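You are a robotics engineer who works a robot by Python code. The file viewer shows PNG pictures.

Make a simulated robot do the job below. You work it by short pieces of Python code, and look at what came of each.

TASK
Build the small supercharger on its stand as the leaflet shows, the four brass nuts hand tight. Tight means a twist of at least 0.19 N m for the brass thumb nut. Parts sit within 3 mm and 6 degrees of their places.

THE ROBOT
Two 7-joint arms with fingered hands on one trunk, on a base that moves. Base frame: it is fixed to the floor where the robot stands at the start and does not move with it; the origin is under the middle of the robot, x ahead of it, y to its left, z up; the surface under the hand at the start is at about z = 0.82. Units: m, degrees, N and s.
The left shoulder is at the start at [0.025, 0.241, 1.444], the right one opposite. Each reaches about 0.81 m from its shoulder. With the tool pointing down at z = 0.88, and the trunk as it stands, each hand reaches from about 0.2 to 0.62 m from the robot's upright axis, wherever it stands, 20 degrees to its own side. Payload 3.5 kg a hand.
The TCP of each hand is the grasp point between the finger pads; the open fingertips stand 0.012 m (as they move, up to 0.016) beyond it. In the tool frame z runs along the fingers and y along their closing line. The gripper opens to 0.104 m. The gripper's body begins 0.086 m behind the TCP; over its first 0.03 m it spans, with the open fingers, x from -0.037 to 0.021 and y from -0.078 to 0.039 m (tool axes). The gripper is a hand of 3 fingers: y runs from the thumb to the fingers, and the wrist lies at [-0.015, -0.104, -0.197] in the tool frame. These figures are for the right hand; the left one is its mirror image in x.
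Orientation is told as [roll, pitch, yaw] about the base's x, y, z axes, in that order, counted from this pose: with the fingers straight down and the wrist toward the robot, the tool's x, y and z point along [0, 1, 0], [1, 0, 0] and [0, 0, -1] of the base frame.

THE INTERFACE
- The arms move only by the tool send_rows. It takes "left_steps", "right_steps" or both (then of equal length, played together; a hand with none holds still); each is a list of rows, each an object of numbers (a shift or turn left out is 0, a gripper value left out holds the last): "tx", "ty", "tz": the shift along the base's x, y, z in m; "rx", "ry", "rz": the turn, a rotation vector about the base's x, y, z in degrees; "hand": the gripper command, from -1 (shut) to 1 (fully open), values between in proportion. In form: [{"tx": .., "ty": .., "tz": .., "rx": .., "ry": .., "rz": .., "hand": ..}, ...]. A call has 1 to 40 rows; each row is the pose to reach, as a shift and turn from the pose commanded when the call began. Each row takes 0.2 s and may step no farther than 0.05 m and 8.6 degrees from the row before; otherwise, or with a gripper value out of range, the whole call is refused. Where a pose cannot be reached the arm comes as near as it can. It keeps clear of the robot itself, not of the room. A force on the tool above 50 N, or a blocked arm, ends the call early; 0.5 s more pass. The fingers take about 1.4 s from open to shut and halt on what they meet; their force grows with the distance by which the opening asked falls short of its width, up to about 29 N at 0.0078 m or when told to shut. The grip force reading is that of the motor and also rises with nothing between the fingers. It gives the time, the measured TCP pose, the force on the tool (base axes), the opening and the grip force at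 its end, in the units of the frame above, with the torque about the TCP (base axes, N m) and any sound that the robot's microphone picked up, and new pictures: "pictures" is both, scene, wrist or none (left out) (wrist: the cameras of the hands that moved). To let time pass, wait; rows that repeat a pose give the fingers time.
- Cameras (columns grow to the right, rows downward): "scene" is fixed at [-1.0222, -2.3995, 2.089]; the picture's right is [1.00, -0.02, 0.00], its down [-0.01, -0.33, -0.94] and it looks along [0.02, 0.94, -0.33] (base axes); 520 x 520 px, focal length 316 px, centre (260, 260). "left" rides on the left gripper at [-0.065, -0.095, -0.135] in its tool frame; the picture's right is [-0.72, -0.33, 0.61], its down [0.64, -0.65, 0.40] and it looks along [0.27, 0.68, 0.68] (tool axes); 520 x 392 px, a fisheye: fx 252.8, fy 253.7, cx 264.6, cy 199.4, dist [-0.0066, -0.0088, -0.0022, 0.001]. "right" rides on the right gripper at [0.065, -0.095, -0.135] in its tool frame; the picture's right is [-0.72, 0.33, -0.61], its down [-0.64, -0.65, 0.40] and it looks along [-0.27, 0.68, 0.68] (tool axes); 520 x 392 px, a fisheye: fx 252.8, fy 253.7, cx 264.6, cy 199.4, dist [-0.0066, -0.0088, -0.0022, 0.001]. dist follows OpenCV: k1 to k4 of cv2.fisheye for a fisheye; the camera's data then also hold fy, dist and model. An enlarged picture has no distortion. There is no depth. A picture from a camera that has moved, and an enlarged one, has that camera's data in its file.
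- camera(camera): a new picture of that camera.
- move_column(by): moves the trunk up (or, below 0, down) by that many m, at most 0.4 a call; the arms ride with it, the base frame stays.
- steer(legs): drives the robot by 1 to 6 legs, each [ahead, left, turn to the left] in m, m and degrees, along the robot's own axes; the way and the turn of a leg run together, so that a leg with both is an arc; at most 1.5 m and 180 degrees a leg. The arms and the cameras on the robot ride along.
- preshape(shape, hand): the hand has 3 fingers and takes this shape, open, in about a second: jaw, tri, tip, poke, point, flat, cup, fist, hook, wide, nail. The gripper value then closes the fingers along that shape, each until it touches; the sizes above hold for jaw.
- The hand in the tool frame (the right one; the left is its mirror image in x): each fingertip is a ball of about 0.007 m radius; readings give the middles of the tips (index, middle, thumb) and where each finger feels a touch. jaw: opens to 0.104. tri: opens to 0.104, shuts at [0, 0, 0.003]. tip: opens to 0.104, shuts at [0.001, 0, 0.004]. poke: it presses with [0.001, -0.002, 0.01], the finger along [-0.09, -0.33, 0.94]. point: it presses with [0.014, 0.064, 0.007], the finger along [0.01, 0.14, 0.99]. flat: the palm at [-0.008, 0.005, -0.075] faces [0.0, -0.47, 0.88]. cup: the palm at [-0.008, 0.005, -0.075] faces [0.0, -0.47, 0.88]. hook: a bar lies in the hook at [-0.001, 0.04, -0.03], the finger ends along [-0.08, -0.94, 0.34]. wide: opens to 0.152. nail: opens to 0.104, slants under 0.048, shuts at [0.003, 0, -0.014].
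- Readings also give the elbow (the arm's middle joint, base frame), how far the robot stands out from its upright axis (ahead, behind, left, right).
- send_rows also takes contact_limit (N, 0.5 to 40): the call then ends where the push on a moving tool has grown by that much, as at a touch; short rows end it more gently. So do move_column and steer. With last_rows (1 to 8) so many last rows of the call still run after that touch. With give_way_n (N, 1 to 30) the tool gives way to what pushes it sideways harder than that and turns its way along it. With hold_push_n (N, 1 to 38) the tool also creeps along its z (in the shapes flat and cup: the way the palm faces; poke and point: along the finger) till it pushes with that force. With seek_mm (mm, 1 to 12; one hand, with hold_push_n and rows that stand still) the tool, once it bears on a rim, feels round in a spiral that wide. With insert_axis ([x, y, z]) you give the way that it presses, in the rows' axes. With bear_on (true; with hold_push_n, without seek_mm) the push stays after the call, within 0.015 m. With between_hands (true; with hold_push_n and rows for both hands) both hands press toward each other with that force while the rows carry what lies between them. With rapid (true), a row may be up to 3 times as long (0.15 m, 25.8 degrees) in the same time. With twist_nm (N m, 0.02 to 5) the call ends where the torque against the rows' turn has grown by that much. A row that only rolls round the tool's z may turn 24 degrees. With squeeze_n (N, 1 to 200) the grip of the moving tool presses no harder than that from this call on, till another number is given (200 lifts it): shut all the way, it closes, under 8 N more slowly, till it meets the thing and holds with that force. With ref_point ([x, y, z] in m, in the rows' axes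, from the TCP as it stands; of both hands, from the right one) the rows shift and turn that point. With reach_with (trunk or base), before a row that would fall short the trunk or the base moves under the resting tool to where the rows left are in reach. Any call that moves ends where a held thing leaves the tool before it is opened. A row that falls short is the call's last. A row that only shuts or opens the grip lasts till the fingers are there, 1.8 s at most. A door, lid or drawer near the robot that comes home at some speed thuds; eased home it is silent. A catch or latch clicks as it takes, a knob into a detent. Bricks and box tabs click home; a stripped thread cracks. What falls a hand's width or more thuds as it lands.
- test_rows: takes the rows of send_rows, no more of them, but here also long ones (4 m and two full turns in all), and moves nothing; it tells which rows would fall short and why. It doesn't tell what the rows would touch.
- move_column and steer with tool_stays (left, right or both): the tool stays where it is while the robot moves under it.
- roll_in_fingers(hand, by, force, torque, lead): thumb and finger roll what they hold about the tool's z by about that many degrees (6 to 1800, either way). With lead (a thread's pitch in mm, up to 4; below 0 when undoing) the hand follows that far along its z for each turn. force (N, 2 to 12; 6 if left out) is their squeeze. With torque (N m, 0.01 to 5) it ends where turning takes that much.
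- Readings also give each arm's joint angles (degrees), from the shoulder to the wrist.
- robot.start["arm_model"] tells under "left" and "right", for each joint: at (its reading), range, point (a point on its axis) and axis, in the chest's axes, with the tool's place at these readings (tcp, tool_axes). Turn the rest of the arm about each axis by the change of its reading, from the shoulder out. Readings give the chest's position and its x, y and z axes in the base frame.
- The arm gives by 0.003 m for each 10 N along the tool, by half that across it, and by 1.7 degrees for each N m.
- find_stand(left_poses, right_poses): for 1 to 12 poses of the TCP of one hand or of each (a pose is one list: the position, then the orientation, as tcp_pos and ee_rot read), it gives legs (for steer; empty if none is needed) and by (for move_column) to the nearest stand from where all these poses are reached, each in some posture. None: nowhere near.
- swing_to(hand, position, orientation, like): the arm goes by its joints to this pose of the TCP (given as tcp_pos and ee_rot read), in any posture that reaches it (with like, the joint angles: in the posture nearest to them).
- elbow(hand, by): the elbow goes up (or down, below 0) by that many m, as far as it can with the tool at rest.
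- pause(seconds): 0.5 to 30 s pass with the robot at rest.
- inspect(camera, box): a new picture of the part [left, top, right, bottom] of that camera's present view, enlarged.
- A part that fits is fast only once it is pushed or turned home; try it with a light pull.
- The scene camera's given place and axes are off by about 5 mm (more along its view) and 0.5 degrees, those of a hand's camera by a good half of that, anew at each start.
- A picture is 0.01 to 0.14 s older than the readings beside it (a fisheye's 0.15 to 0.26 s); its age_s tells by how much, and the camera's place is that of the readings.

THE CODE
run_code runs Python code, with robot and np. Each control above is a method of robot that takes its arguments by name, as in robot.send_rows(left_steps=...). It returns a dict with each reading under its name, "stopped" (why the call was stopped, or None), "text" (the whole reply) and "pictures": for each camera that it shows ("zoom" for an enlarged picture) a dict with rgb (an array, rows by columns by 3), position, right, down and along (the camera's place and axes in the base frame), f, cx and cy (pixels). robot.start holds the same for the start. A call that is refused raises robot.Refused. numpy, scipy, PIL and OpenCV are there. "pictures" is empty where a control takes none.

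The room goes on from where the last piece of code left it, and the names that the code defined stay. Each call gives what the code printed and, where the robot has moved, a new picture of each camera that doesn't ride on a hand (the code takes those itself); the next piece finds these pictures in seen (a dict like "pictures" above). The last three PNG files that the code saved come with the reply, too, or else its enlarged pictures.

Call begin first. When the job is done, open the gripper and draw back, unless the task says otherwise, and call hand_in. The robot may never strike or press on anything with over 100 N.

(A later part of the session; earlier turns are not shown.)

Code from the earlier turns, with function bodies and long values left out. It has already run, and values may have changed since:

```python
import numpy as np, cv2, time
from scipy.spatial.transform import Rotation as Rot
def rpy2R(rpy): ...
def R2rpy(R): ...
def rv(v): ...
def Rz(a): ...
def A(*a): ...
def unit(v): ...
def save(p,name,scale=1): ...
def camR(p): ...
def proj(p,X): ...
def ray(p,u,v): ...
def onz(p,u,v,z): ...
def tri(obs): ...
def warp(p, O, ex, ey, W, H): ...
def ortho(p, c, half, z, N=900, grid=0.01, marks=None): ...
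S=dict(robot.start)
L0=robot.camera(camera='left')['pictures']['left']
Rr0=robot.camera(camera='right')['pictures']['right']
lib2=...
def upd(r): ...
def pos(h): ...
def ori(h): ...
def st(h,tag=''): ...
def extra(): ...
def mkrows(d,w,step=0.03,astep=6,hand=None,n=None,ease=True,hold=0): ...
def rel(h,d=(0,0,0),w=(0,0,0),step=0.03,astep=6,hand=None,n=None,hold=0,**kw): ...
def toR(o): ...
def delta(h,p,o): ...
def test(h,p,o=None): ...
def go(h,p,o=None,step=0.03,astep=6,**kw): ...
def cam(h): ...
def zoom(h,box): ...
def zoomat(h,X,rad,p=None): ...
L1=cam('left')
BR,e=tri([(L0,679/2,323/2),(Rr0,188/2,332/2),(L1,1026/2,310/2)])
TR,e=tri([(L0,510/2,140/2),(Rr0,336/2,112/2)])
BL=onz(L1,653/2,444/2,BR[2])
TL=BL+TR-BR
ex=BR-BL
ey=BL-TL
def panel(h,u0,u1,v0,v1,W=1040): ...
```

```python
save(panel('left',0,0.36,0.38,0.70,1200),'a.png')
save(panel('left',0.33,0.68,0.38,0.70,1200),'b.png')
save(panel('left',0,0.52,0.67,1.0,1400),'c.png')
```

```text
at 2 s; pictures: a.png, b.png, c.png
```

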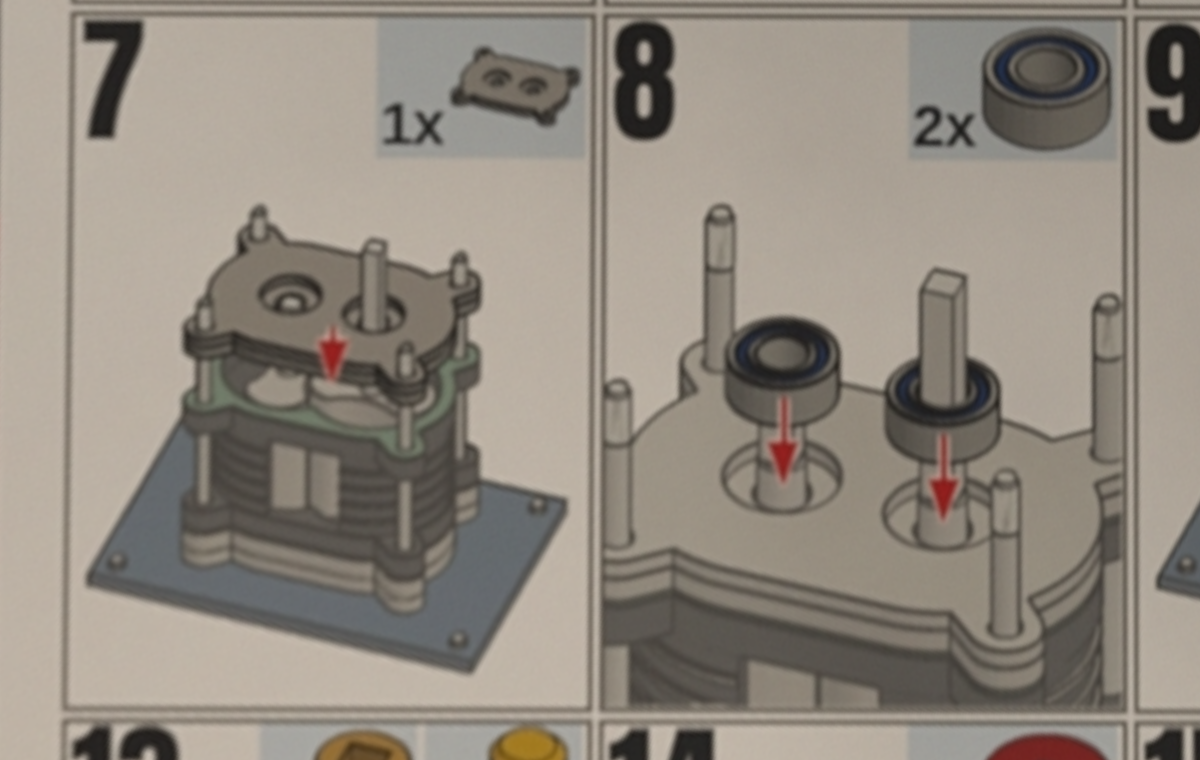

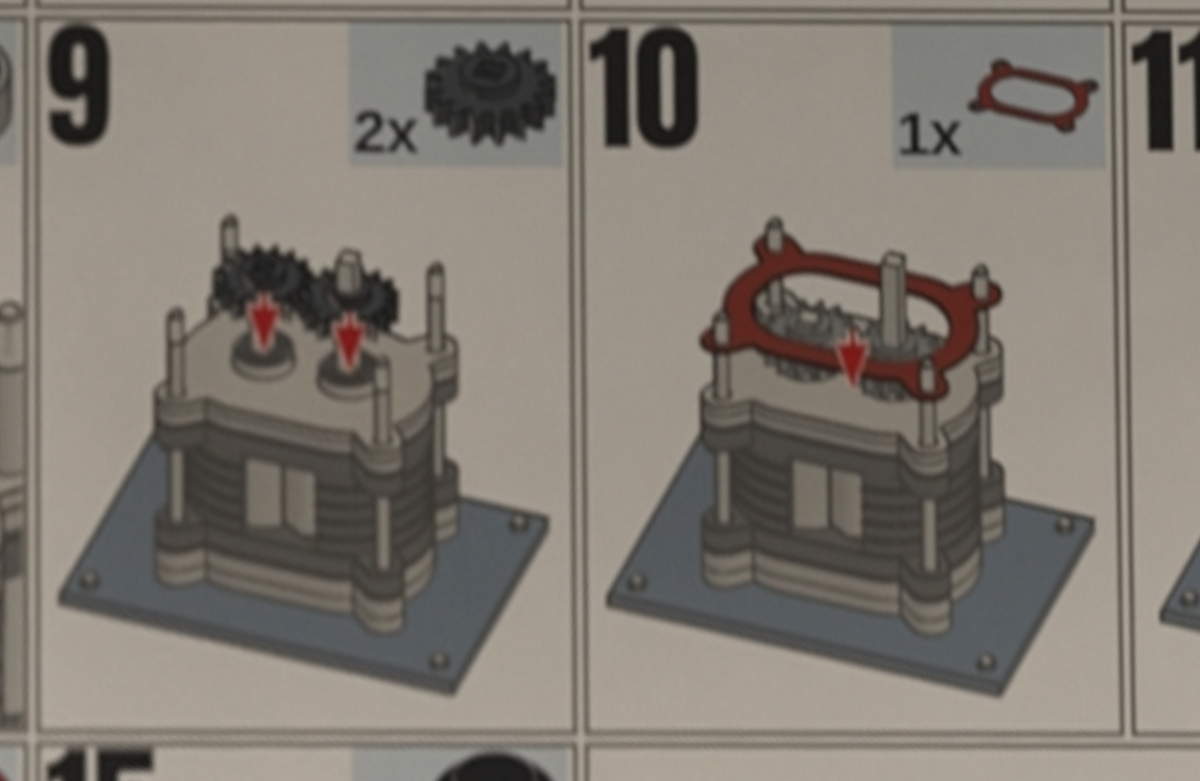

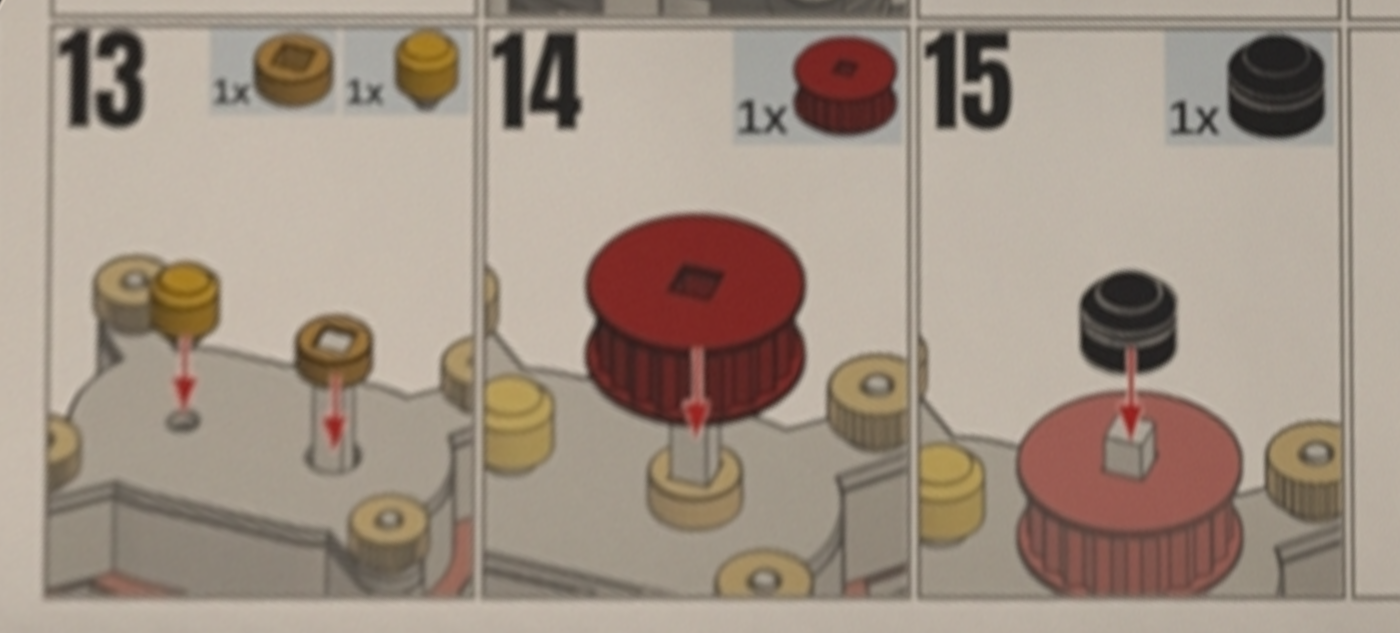

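```python
go('left',[0.52,0.50,1.10],[0,0,15]); st('left')
L2=cam('left')
save(panel('left',0.64,1.0,0.1,0.42,1200),'a.png')
save(panel('left',0.64,1.0,0.38,0.70,1200),'b.png')
save(panel('left',0.5,1.0,0.67,1.0,1400),'c.png')
```

```text
left t=3.9 p [0.5185, 0.501, 1.1014] rpy [-0.2, -0.2, 15.1] F [-0.4, -0.1, 0.9] M [0.02, 0.01, 0.0] w 0.1036 gf 0.0
at 4 s; pictures: scene, a.png, b.png, c.png
```

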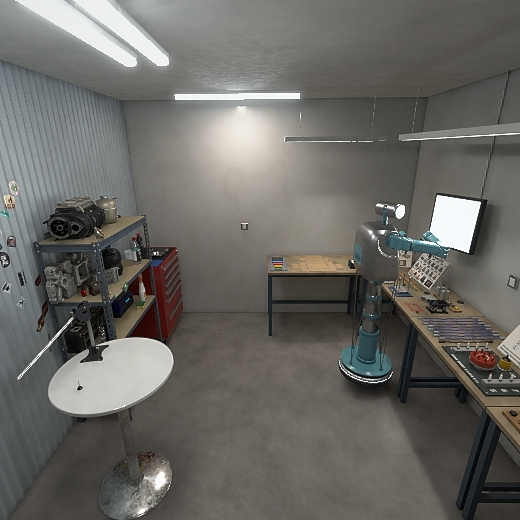

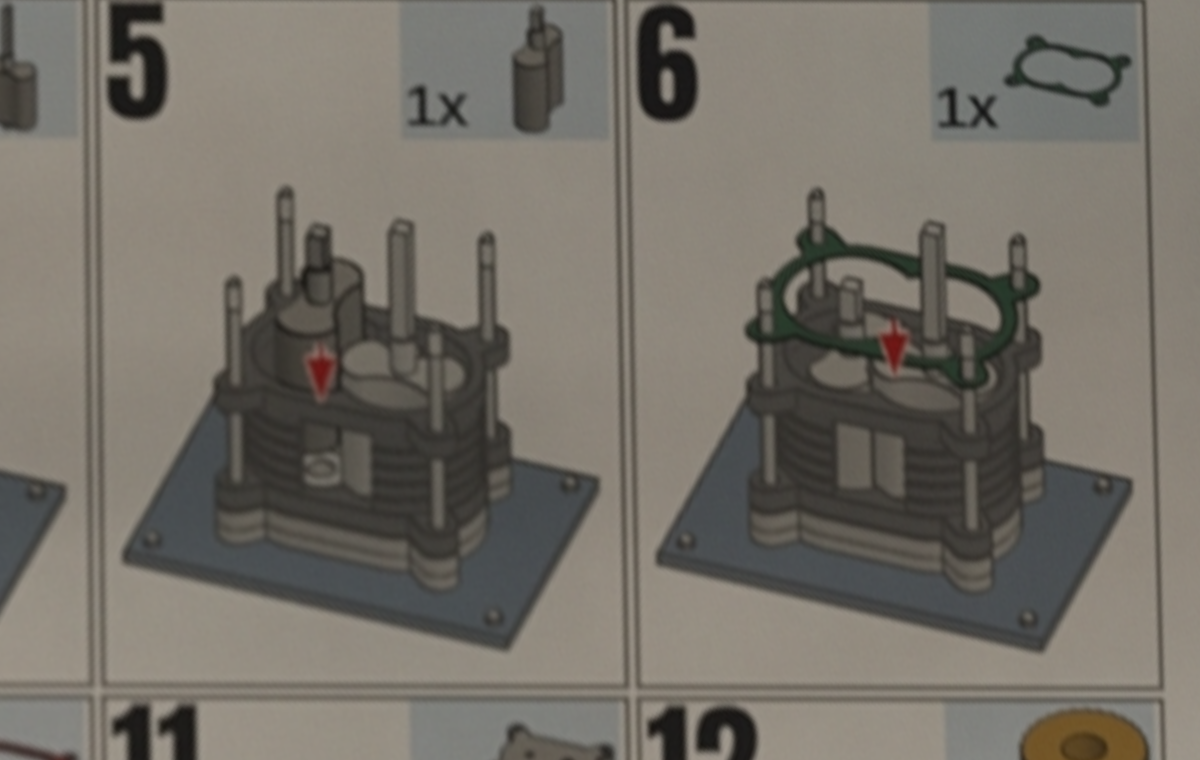

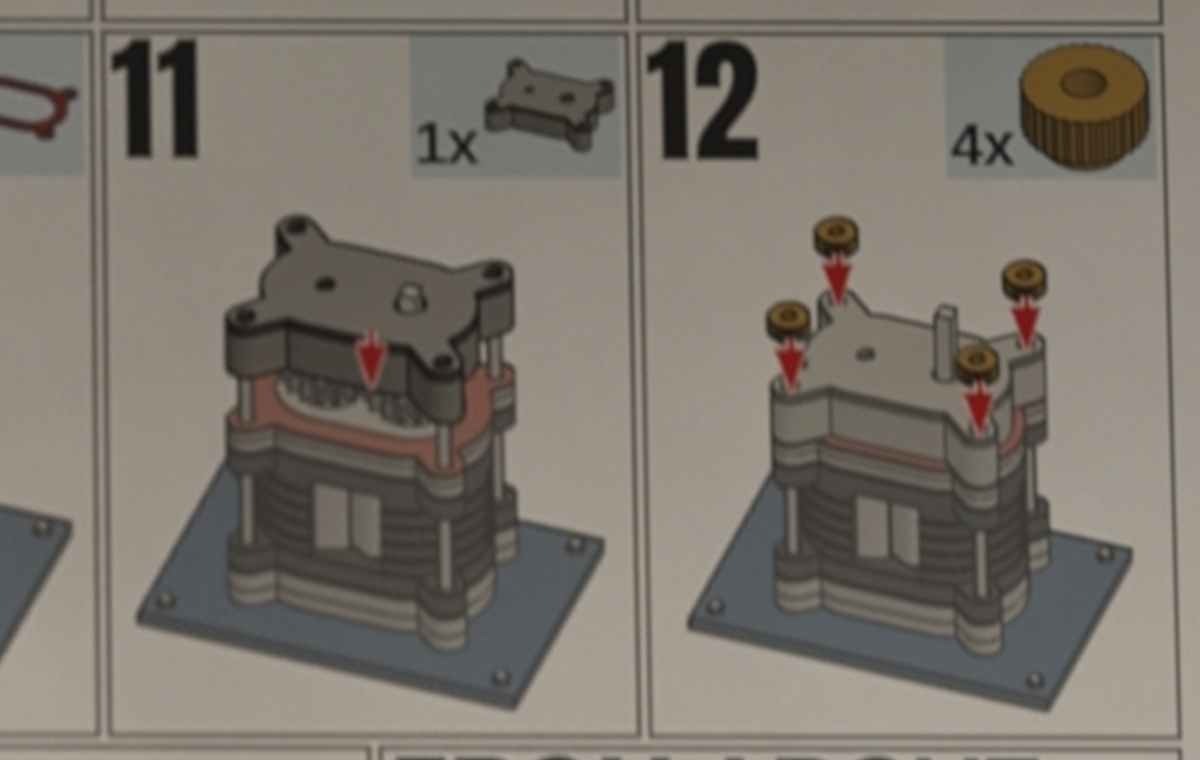

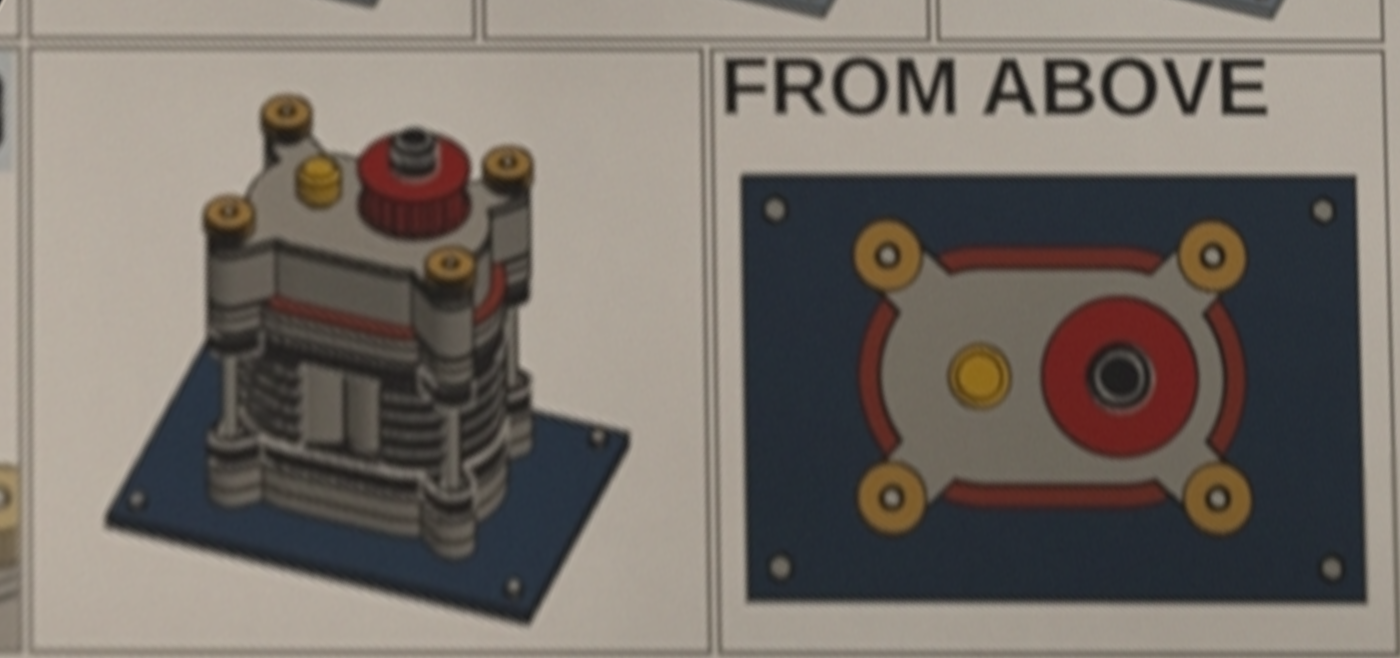

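```python
go('left',[0.36,0.72,1.12],[0,0,75]); st('left')
L3=cam('left'); save(L3,'l.png',2)
save(ortho(L3,[0.5,0.8],0.35,0.82,N=1000,grid=0.05),'a.png')
z=robot.inspect(camera='scene',box=[370,240,440,310]); save(z['pictures']['zoom'],'z.png',2)
```

```text
!! go left err [-0.0024  0.0016 -0.0021] [ 0.1 -0.1  0.1] None
   > left joints allow a turn about the tool's z of: [80.0, -60.0]
 left t=6.6 p [0.3624, 0.7184, 1.1221] rpy [0.1, 0.1, 74.9] F [-0.8, 0.2, 0.0] M [0.02, 0.02, -0.03] w 0.1036 gf 0.1
at 7 s; pictures: scene, l.png, a.png, z.png
```

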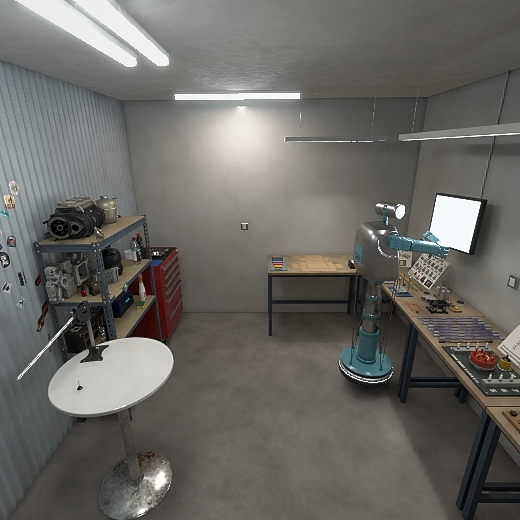

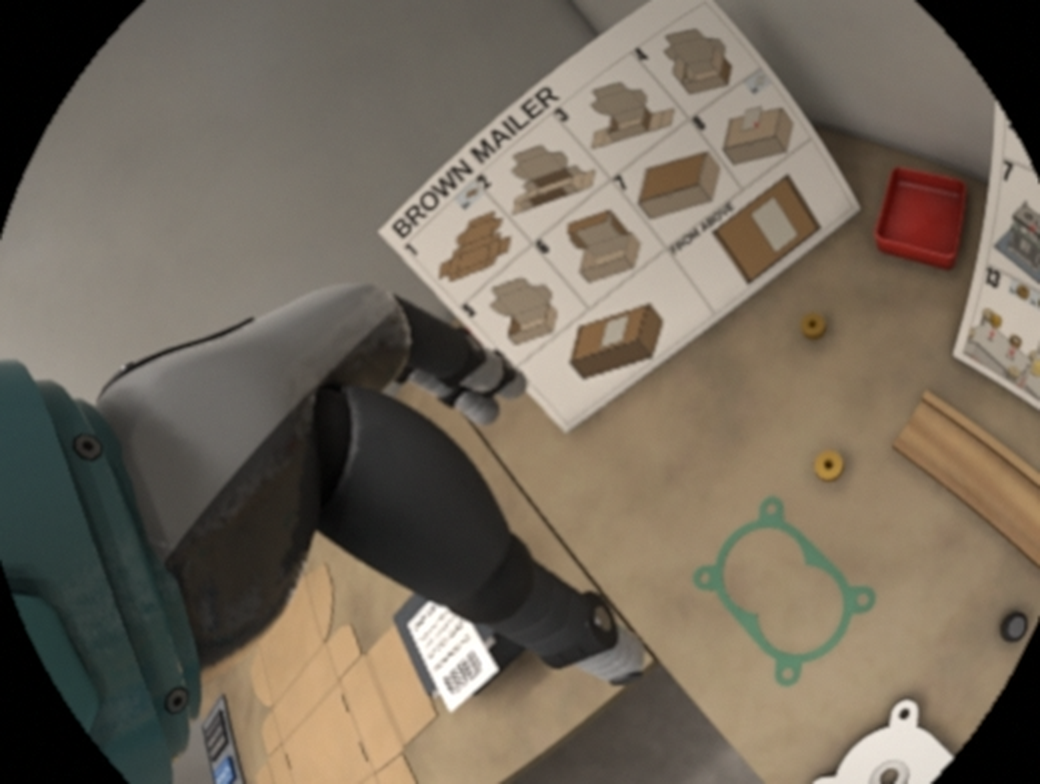

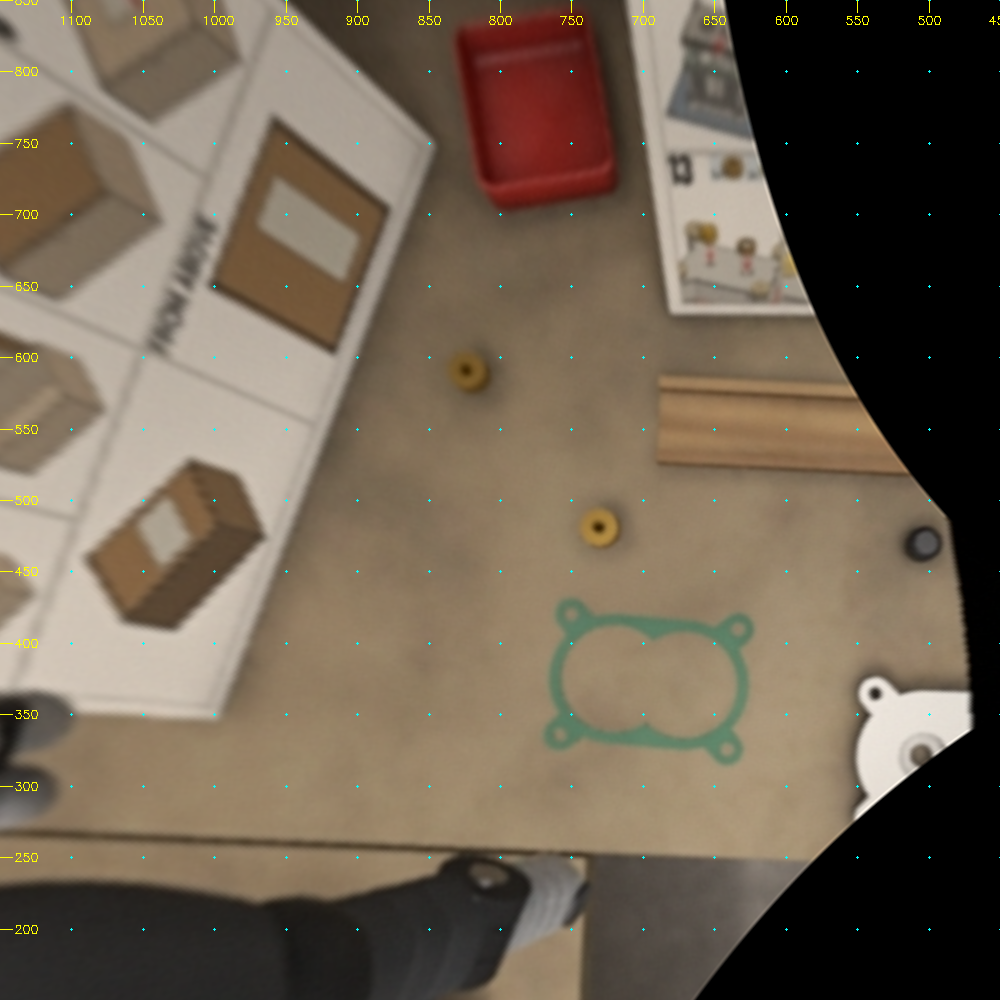

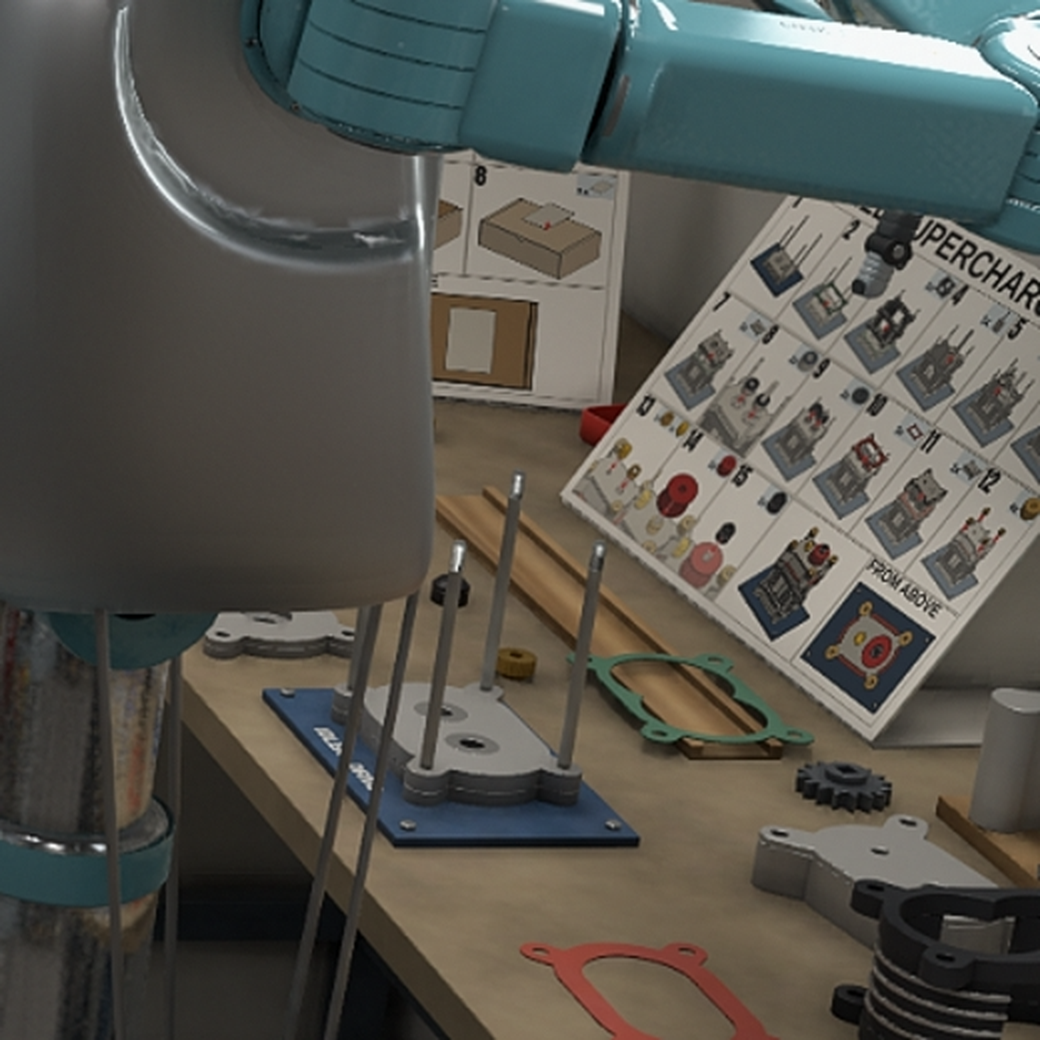

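```python
print(onz(L1,325/2,695/2,0.83), onz(L0,295/2,778/2,0.83))
go('left',[0.28,0.72,1.15],[0,0,110]); st('left')
L4=cam('left'); save(L4,'l.png',2)
save(ortho(L4,[0.4,1.1],0.4,0.82,N=1000,grid=0.05),'a.png')
```

```text
[0.34053359 1.25145333 0.83      ] [0.36160236 1.24477    0.83      ]
!! go left err [0.0008 0.0001 0.0031] [ 0.2  0.3 -0. ] None
   > left joints allow a turn about the tool's z of: [130.0, -60.0]
 left t=8.3 p [0.2792, 0.7199, 1.1469] rpy [-0.2, 0.3, 110.0] F [-0.2, 0.7, 0.3] M [-0.02, 0.02, 0.0] w 0.1036 gf 0.0
at 8 s; pictures: scene, l.png, a.png
```

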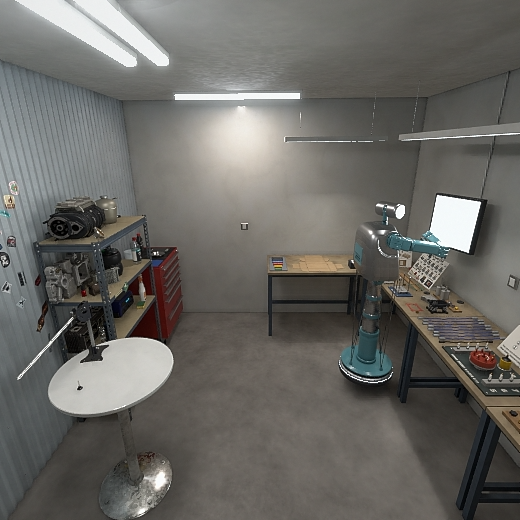

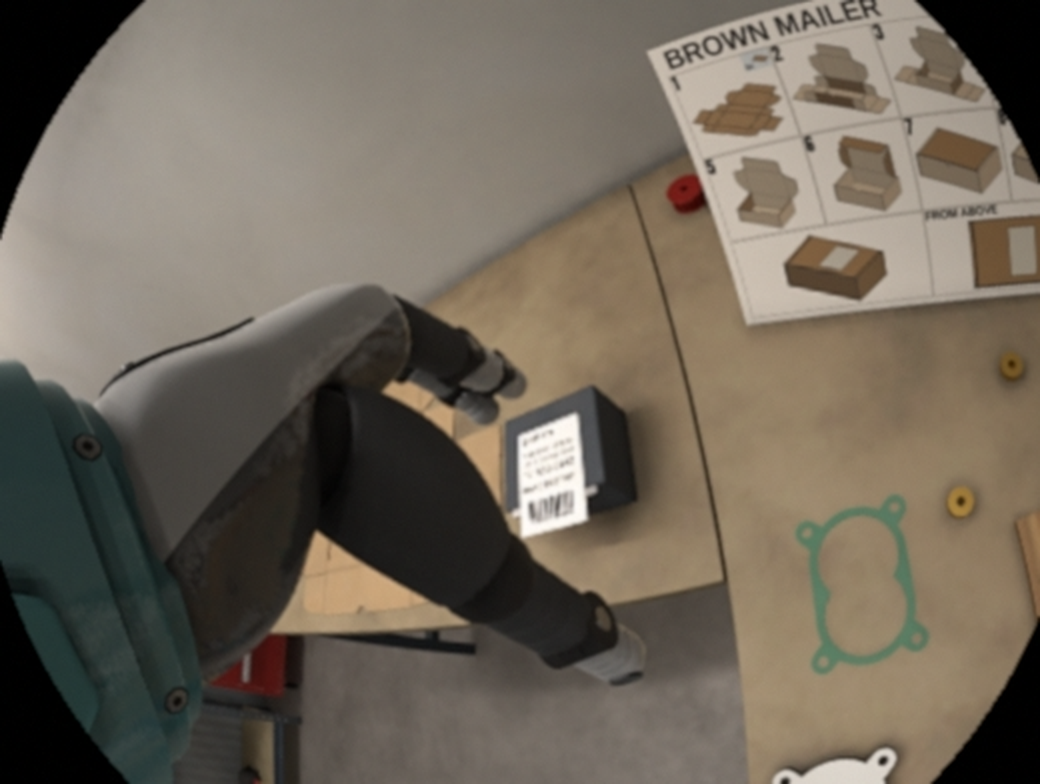

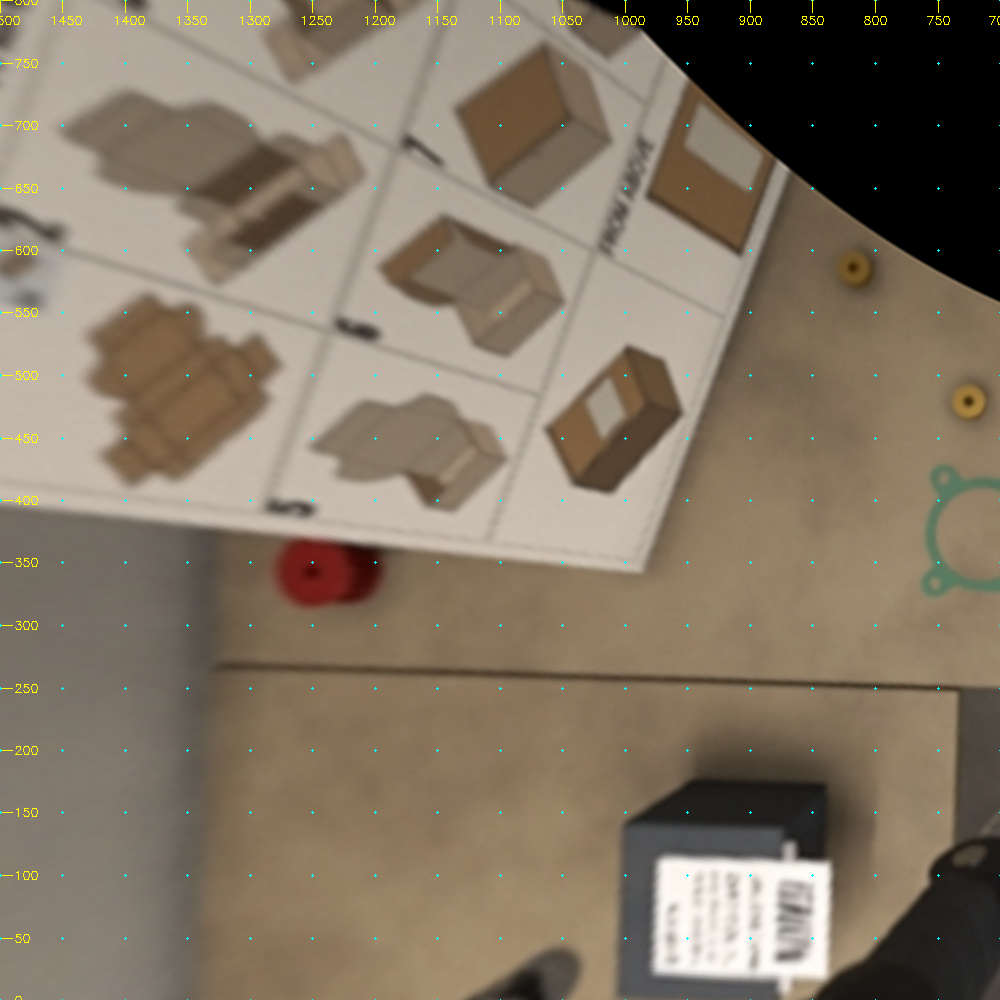

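```python
z=zoomat('left',[0.345,1.22,0.83],0.12); save(z,'z.png',2); Zp=z
go('left',[0.35,0.50,1.12],[0,0,20],astep=7); st('left')
go('right',[0.38,-0.25,1.12],[0,0,-20]); st('right')
R1=cam('right'); save(R1,'r.png',2)
save(ortho(R1,[0.5,0.0],0.3,0.82,N=1000,grid=0.05),'a.png')
```

```text
left t=11.3 p [0.3493, 0.4997, 1.12] rpy [0.4, -0.3, 19.8] F [0.2, -0.2, -0.3] M [0.03, -0.01, 0.02] w 0.1036 gf 0.1 
 right t=13.7 p [0.3788, -0.2488, 1.1203] rpy [0.3, -0.3, -19.9] F [0.0, -0.2, -0.7] M [0.0, -0.02, -0.01] w 0.1037 gf 0.1
at 14 s; pictures: scene, z.png, r.png, a.png
```

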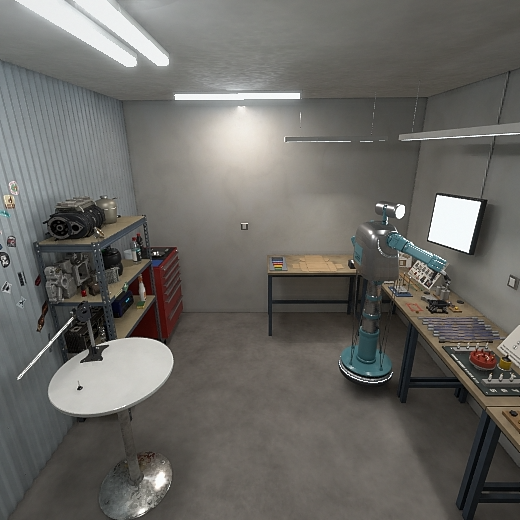

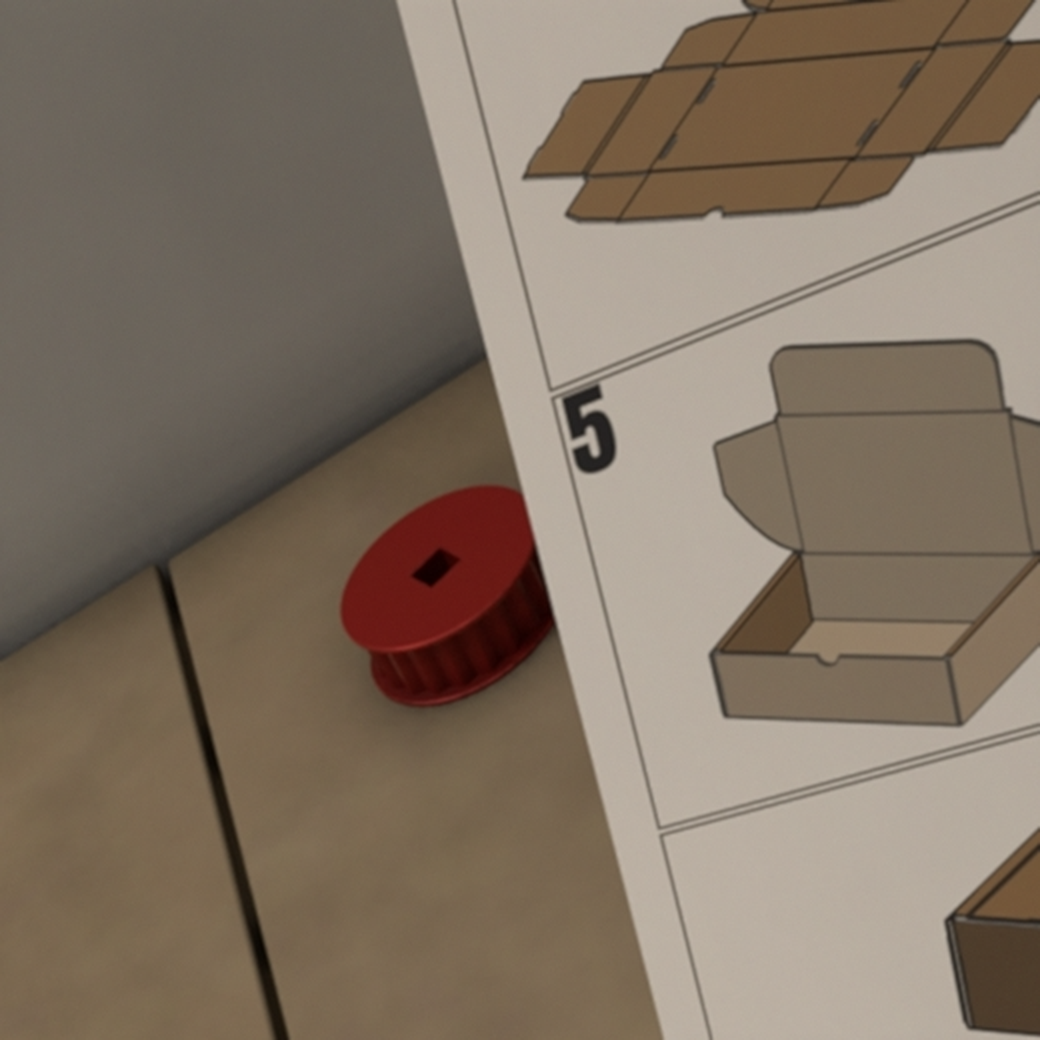

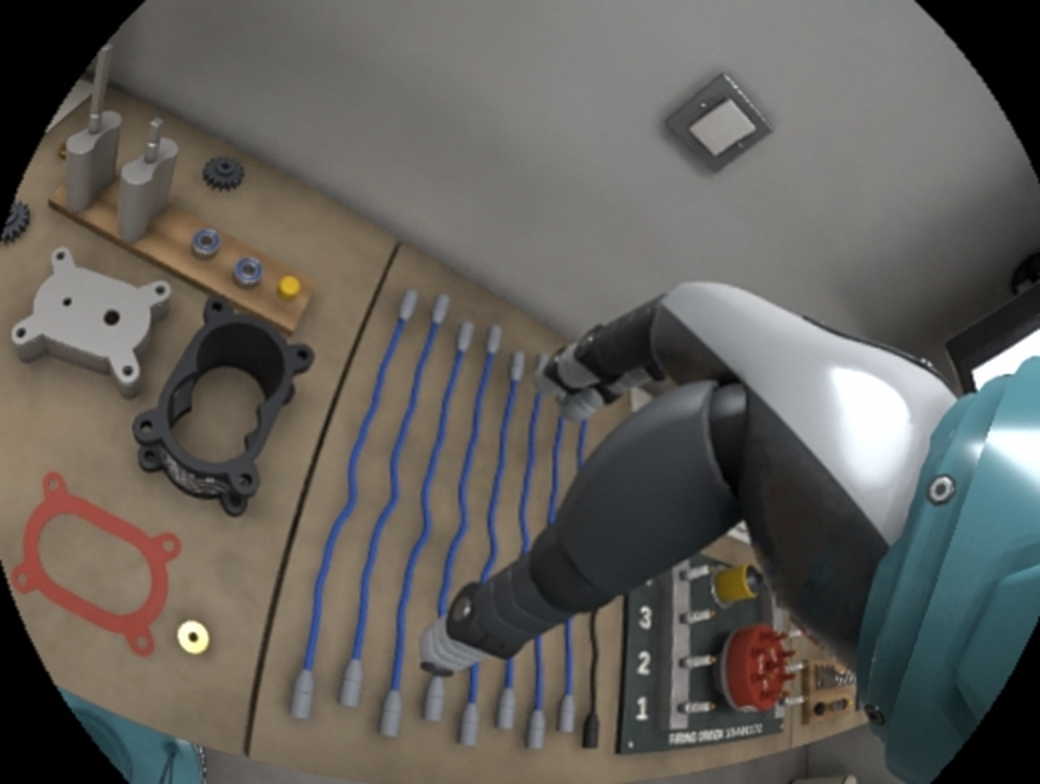

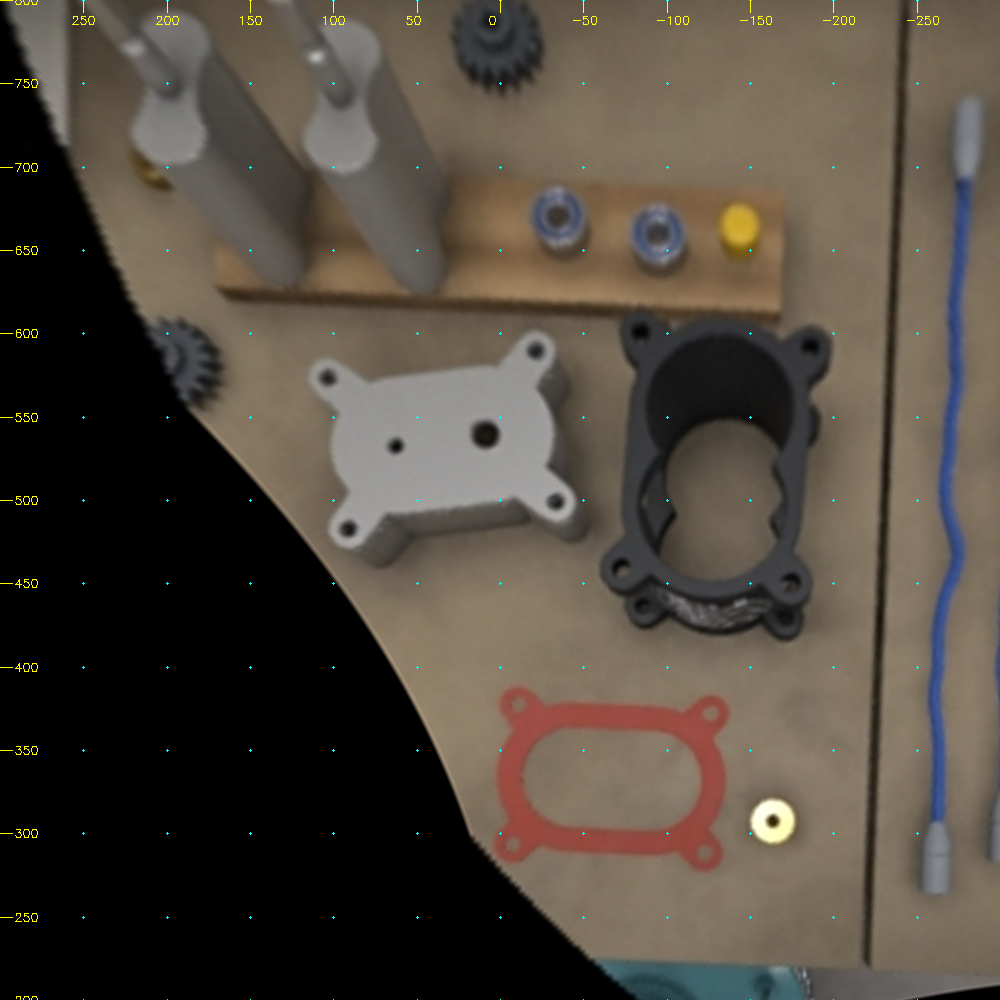

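```python
lib3=r'''
CAL={'left':np.zeros(6),'right':np.zeros(6)}
def fix(p,h,c=None):
    c=CAL[h] if c is None else c
    q=dict(p); raw=p.get('raw',p); q['raw']=raw; q['h']=h
    R=camR(raw); R2=R@Rot.from_rotvec(c[3:]).as_matrix()
    q['position']=raw['position']+R@c[:3]; q['right'],q['down'],q['along']=R2.T
    q['cx']=raw['cx']-0.5; q['cy']=raw['cy']-0.5
    q['tcp']=p.get('tcp',pos(h)); q['tR']=p.get('tR',ori(h))
    return q
def cam(h): return fix(robot.camera(camera=h)['pictures'][h],h)
def zoom(h,box):
    z=robot.inspect(camera=h,box=[float(b) for b in box])['pictures']['zoom']
    return fix(z,h) if h!='scene' else z
def zoompts(h,pts,p=None,pad=2):
    p=p or cam(h); uv=proj(p,np.array(pts,float))
    lo=uv.min(0)-pad; hi=uv.max(0)+pad; c=(lo+hi)/2; s=max((hi-lo).max()/2,12)
    return zoom(h,[max(0,c[0]-s),max(0,c[1]-s),min(520,c[0]+s),min(392,c[1]+s)])
def top(h,c,half,z,N=900,grid=0.01,marks=None,p=None):
    zz=zoompts(h,[[c[0]+a*half,c[1]+b*half,z] for a in(-1,1) for b in (-1,1)],p)
    return zz,ortho(zz,c,half,z,N,grid,marks)
'''
open('lib3.py','w').write(lib3); exec(lib3)
z=zoomat('right',[0.5,-0.135,0.85],0.11); save(z,'a.png',2)
zz,im=top('right',[0.335,-0.075],0.1,0.82); save(im,'b.png')
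zz,im=top('left',[0.35,0.24],0.12,0.826); save(im,'c.png')
```

```text
at 14 s; pictures: a.png, b.png, c.png
```

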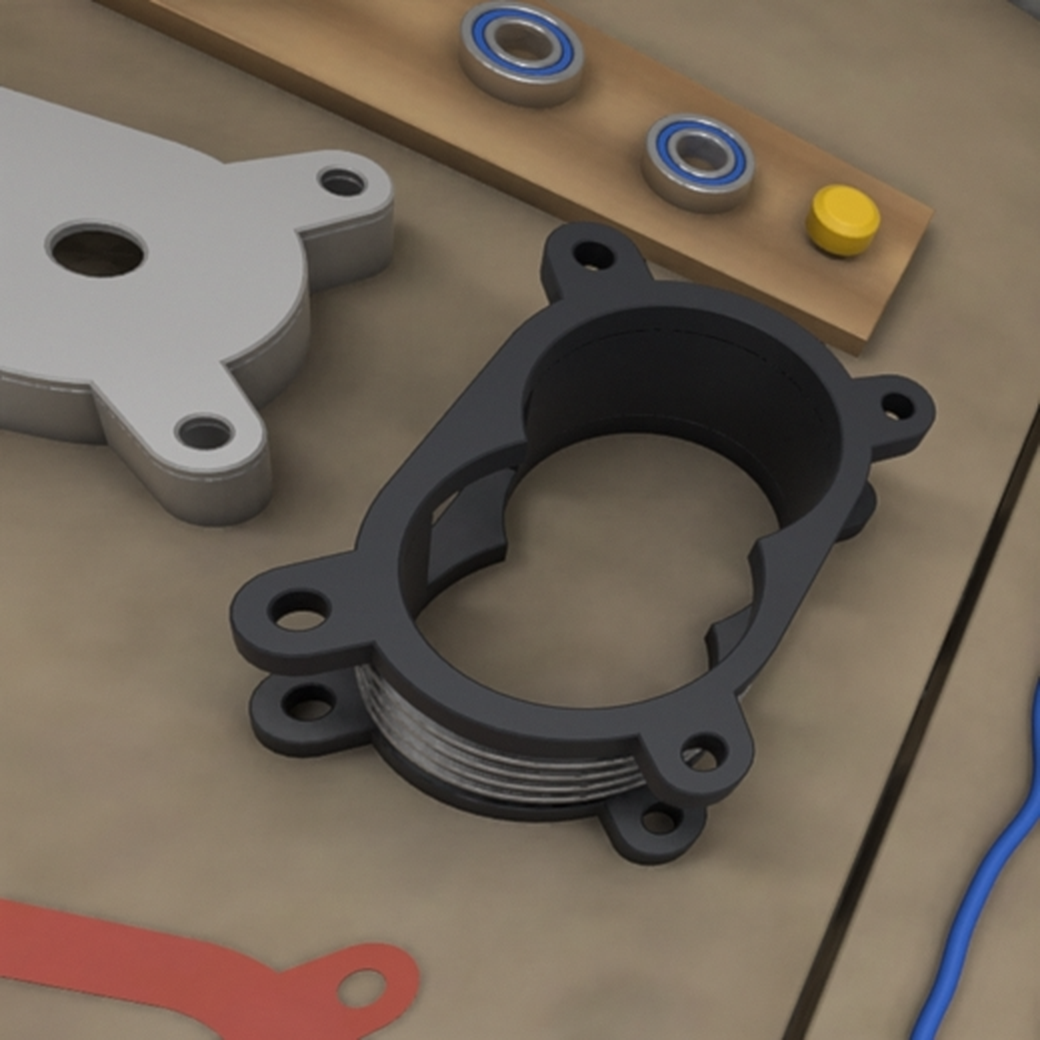

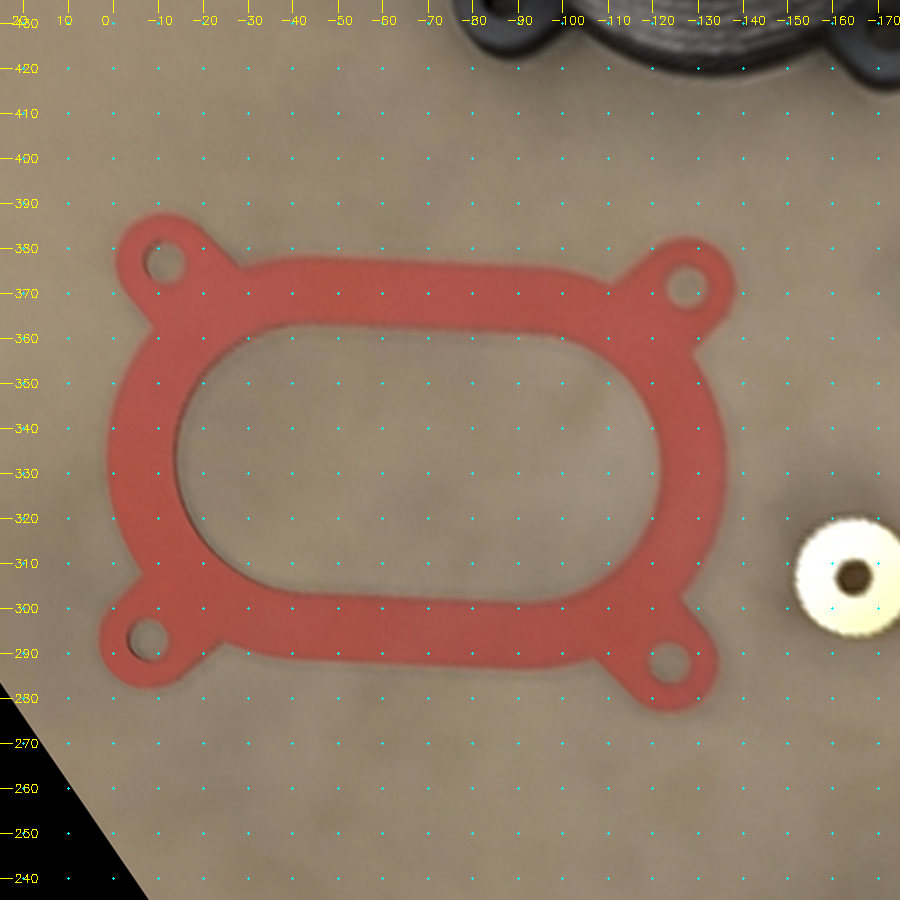

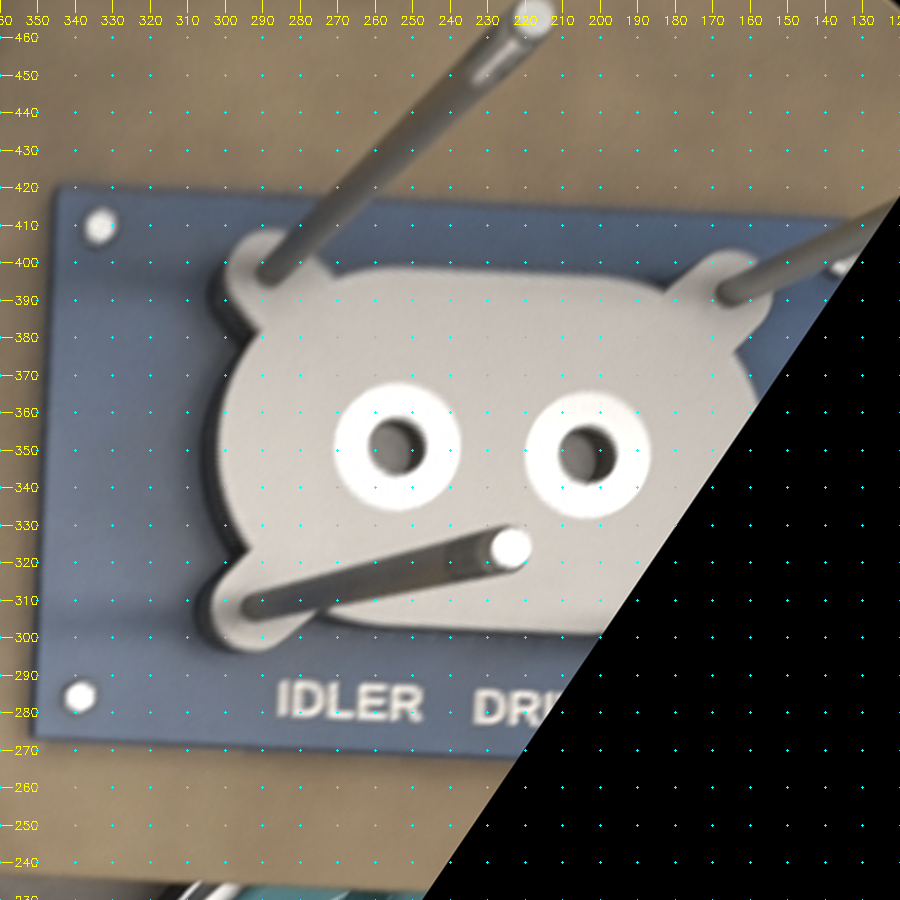

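```python
regs={'red':([0.333,-0.068],0.075,0.82),'cover':([0.52,0.02],0.075,0.85),'text':([0.283,0.24],0.06,0.826),'greenA':([0.54,0.32],0.075,0.83),'plate':([0.32,0.49],0.075,0.83),'greenB':([0.37,0.69],0.075,0.82),'stand':([0.35,0.24],0.06,0.84)}
views=[]
def grab(h,names):
    p=cam(h); out=[]
    for nme in names:
        c,half,z=regs[nme]
        uv=proj(p,A(c[0],c[1],z))
        if not(30<uv[0]<490 and 25<uv[1]<367): continue
        try: zz=zoompts(h,[[c[0]+a*half,c[1]+b*half,z] for a in(-1,1) for b in (-1,1)],p)
        except Exception as e: print(e); continue
        views.append(dict(h=h,reg=nme,p=zz,t=S['time'])); out.append(nme)
    return out
poses=[([0.38,-0.25,1.12],[0,0,-20]),([0.30,-0.22,1.04],[0,0,0]),([0.40,-0.20,1.04],[0,0,45]),([0.45,-0.15,1.06],[0,0,90]),([0.52,-0.08,1.06],[0,0,105]),([0.45,-0.05,1.10],[0,20,50]),([0.42,-0.12,1.05],[0,25,0]),([0.36,-0.10,1.05],[0,10,-40]),([0.36,0.05,1.08],[-15,10,10]),([0.40,0.12,1.06],[0,10,40]),([0.36,-0.15,1.18],[15,10,10])]
for p_,o_ in poses:
    t=test('right',p_,o_)
    if 'every row' not in t: print('skip',p_,o_,t[:150]); continue
    go('right',p_,o_,astep=7); upd(robot.pause(seconds=0.5))
    print(p_,o_,grab('right',['red','cover','text','greenA','stand']))
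go('right',[0.35,-0.30,1.15],[0,0,0]); st('right')
```

```text
[0.38, -0.25, 1.12] [0, 0, -20] ['red', 'cover']
skip [0.3, -0.22, 1.04] [0, 0, 0] right hand would fall short: row 3, 4 (row 3: joint 5 at its end (1 is at the shoulder); short by 0.027 m and 4.0 degrees; another posture of the arm 
[0.4, -0.2, 1.04] [0, 0, 45] ['red', 'cover', 'text', 'greenA', 'stand']
skip [0.45, -0.15, 1.06] [0, 0, 90] right hand would fall short: row 4, 5, 6, 7, 8 (row 4: joint 3, 7 at its end (1 is at the shoulder); short by 0.01 m and 6.0 degrees; another posture 
skip [0.52, -0.08, 1.06] [0, 0, 105] right hand would fall short: row 4, 5, 6, 7, 8, 9, 10, 11 (row 4: joint 3, 7 at its end (1 is at the shoulder); short by 0.016 m and 6.0 degrees; anot
[0.45, -0.05, 1.1] [0, 20, 50] ['red', 'cover', 'text', 'greenA', 'stand']
[0.42, -0.12, 1.05] [0, 25, 0] ['red', 'cover', 'greenA']
[0.36, -0.1, 1.05] [0, 10, -40] ['red', 'cover']
[0.36, 0.05, 1.08] [-15, 10, 10] ['red', 'cover', 'text', 'greenA', 'stand']
[0.4, 0.12, 1.06] [0, 10, 40] ['cover', 'text', 'greenA', 'stand']
!! go right err [-0.0018 -0.0024  0.0001] [-0.3  0.1 -0. ] None
   > right joints allow a turn about the tool's z of: [310.0, -40.0]
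[0.36, -0.15, 1.18] [15, 10, 10] ['red', 'cover', 'text', 'greenA', 'stand']
 right t=33.7 p [0.3502, -0.3019, 1.1507] rpy [-0.2, 0.2, 0.0] F [0.5, -0.1, -0.5] M [0.04, 0.0, -0.02] w 0.1039 gf 0.1
at 34 s; pictures: scene, 119_zoom.png, 120_zoom.png, 121_zoom.png
```

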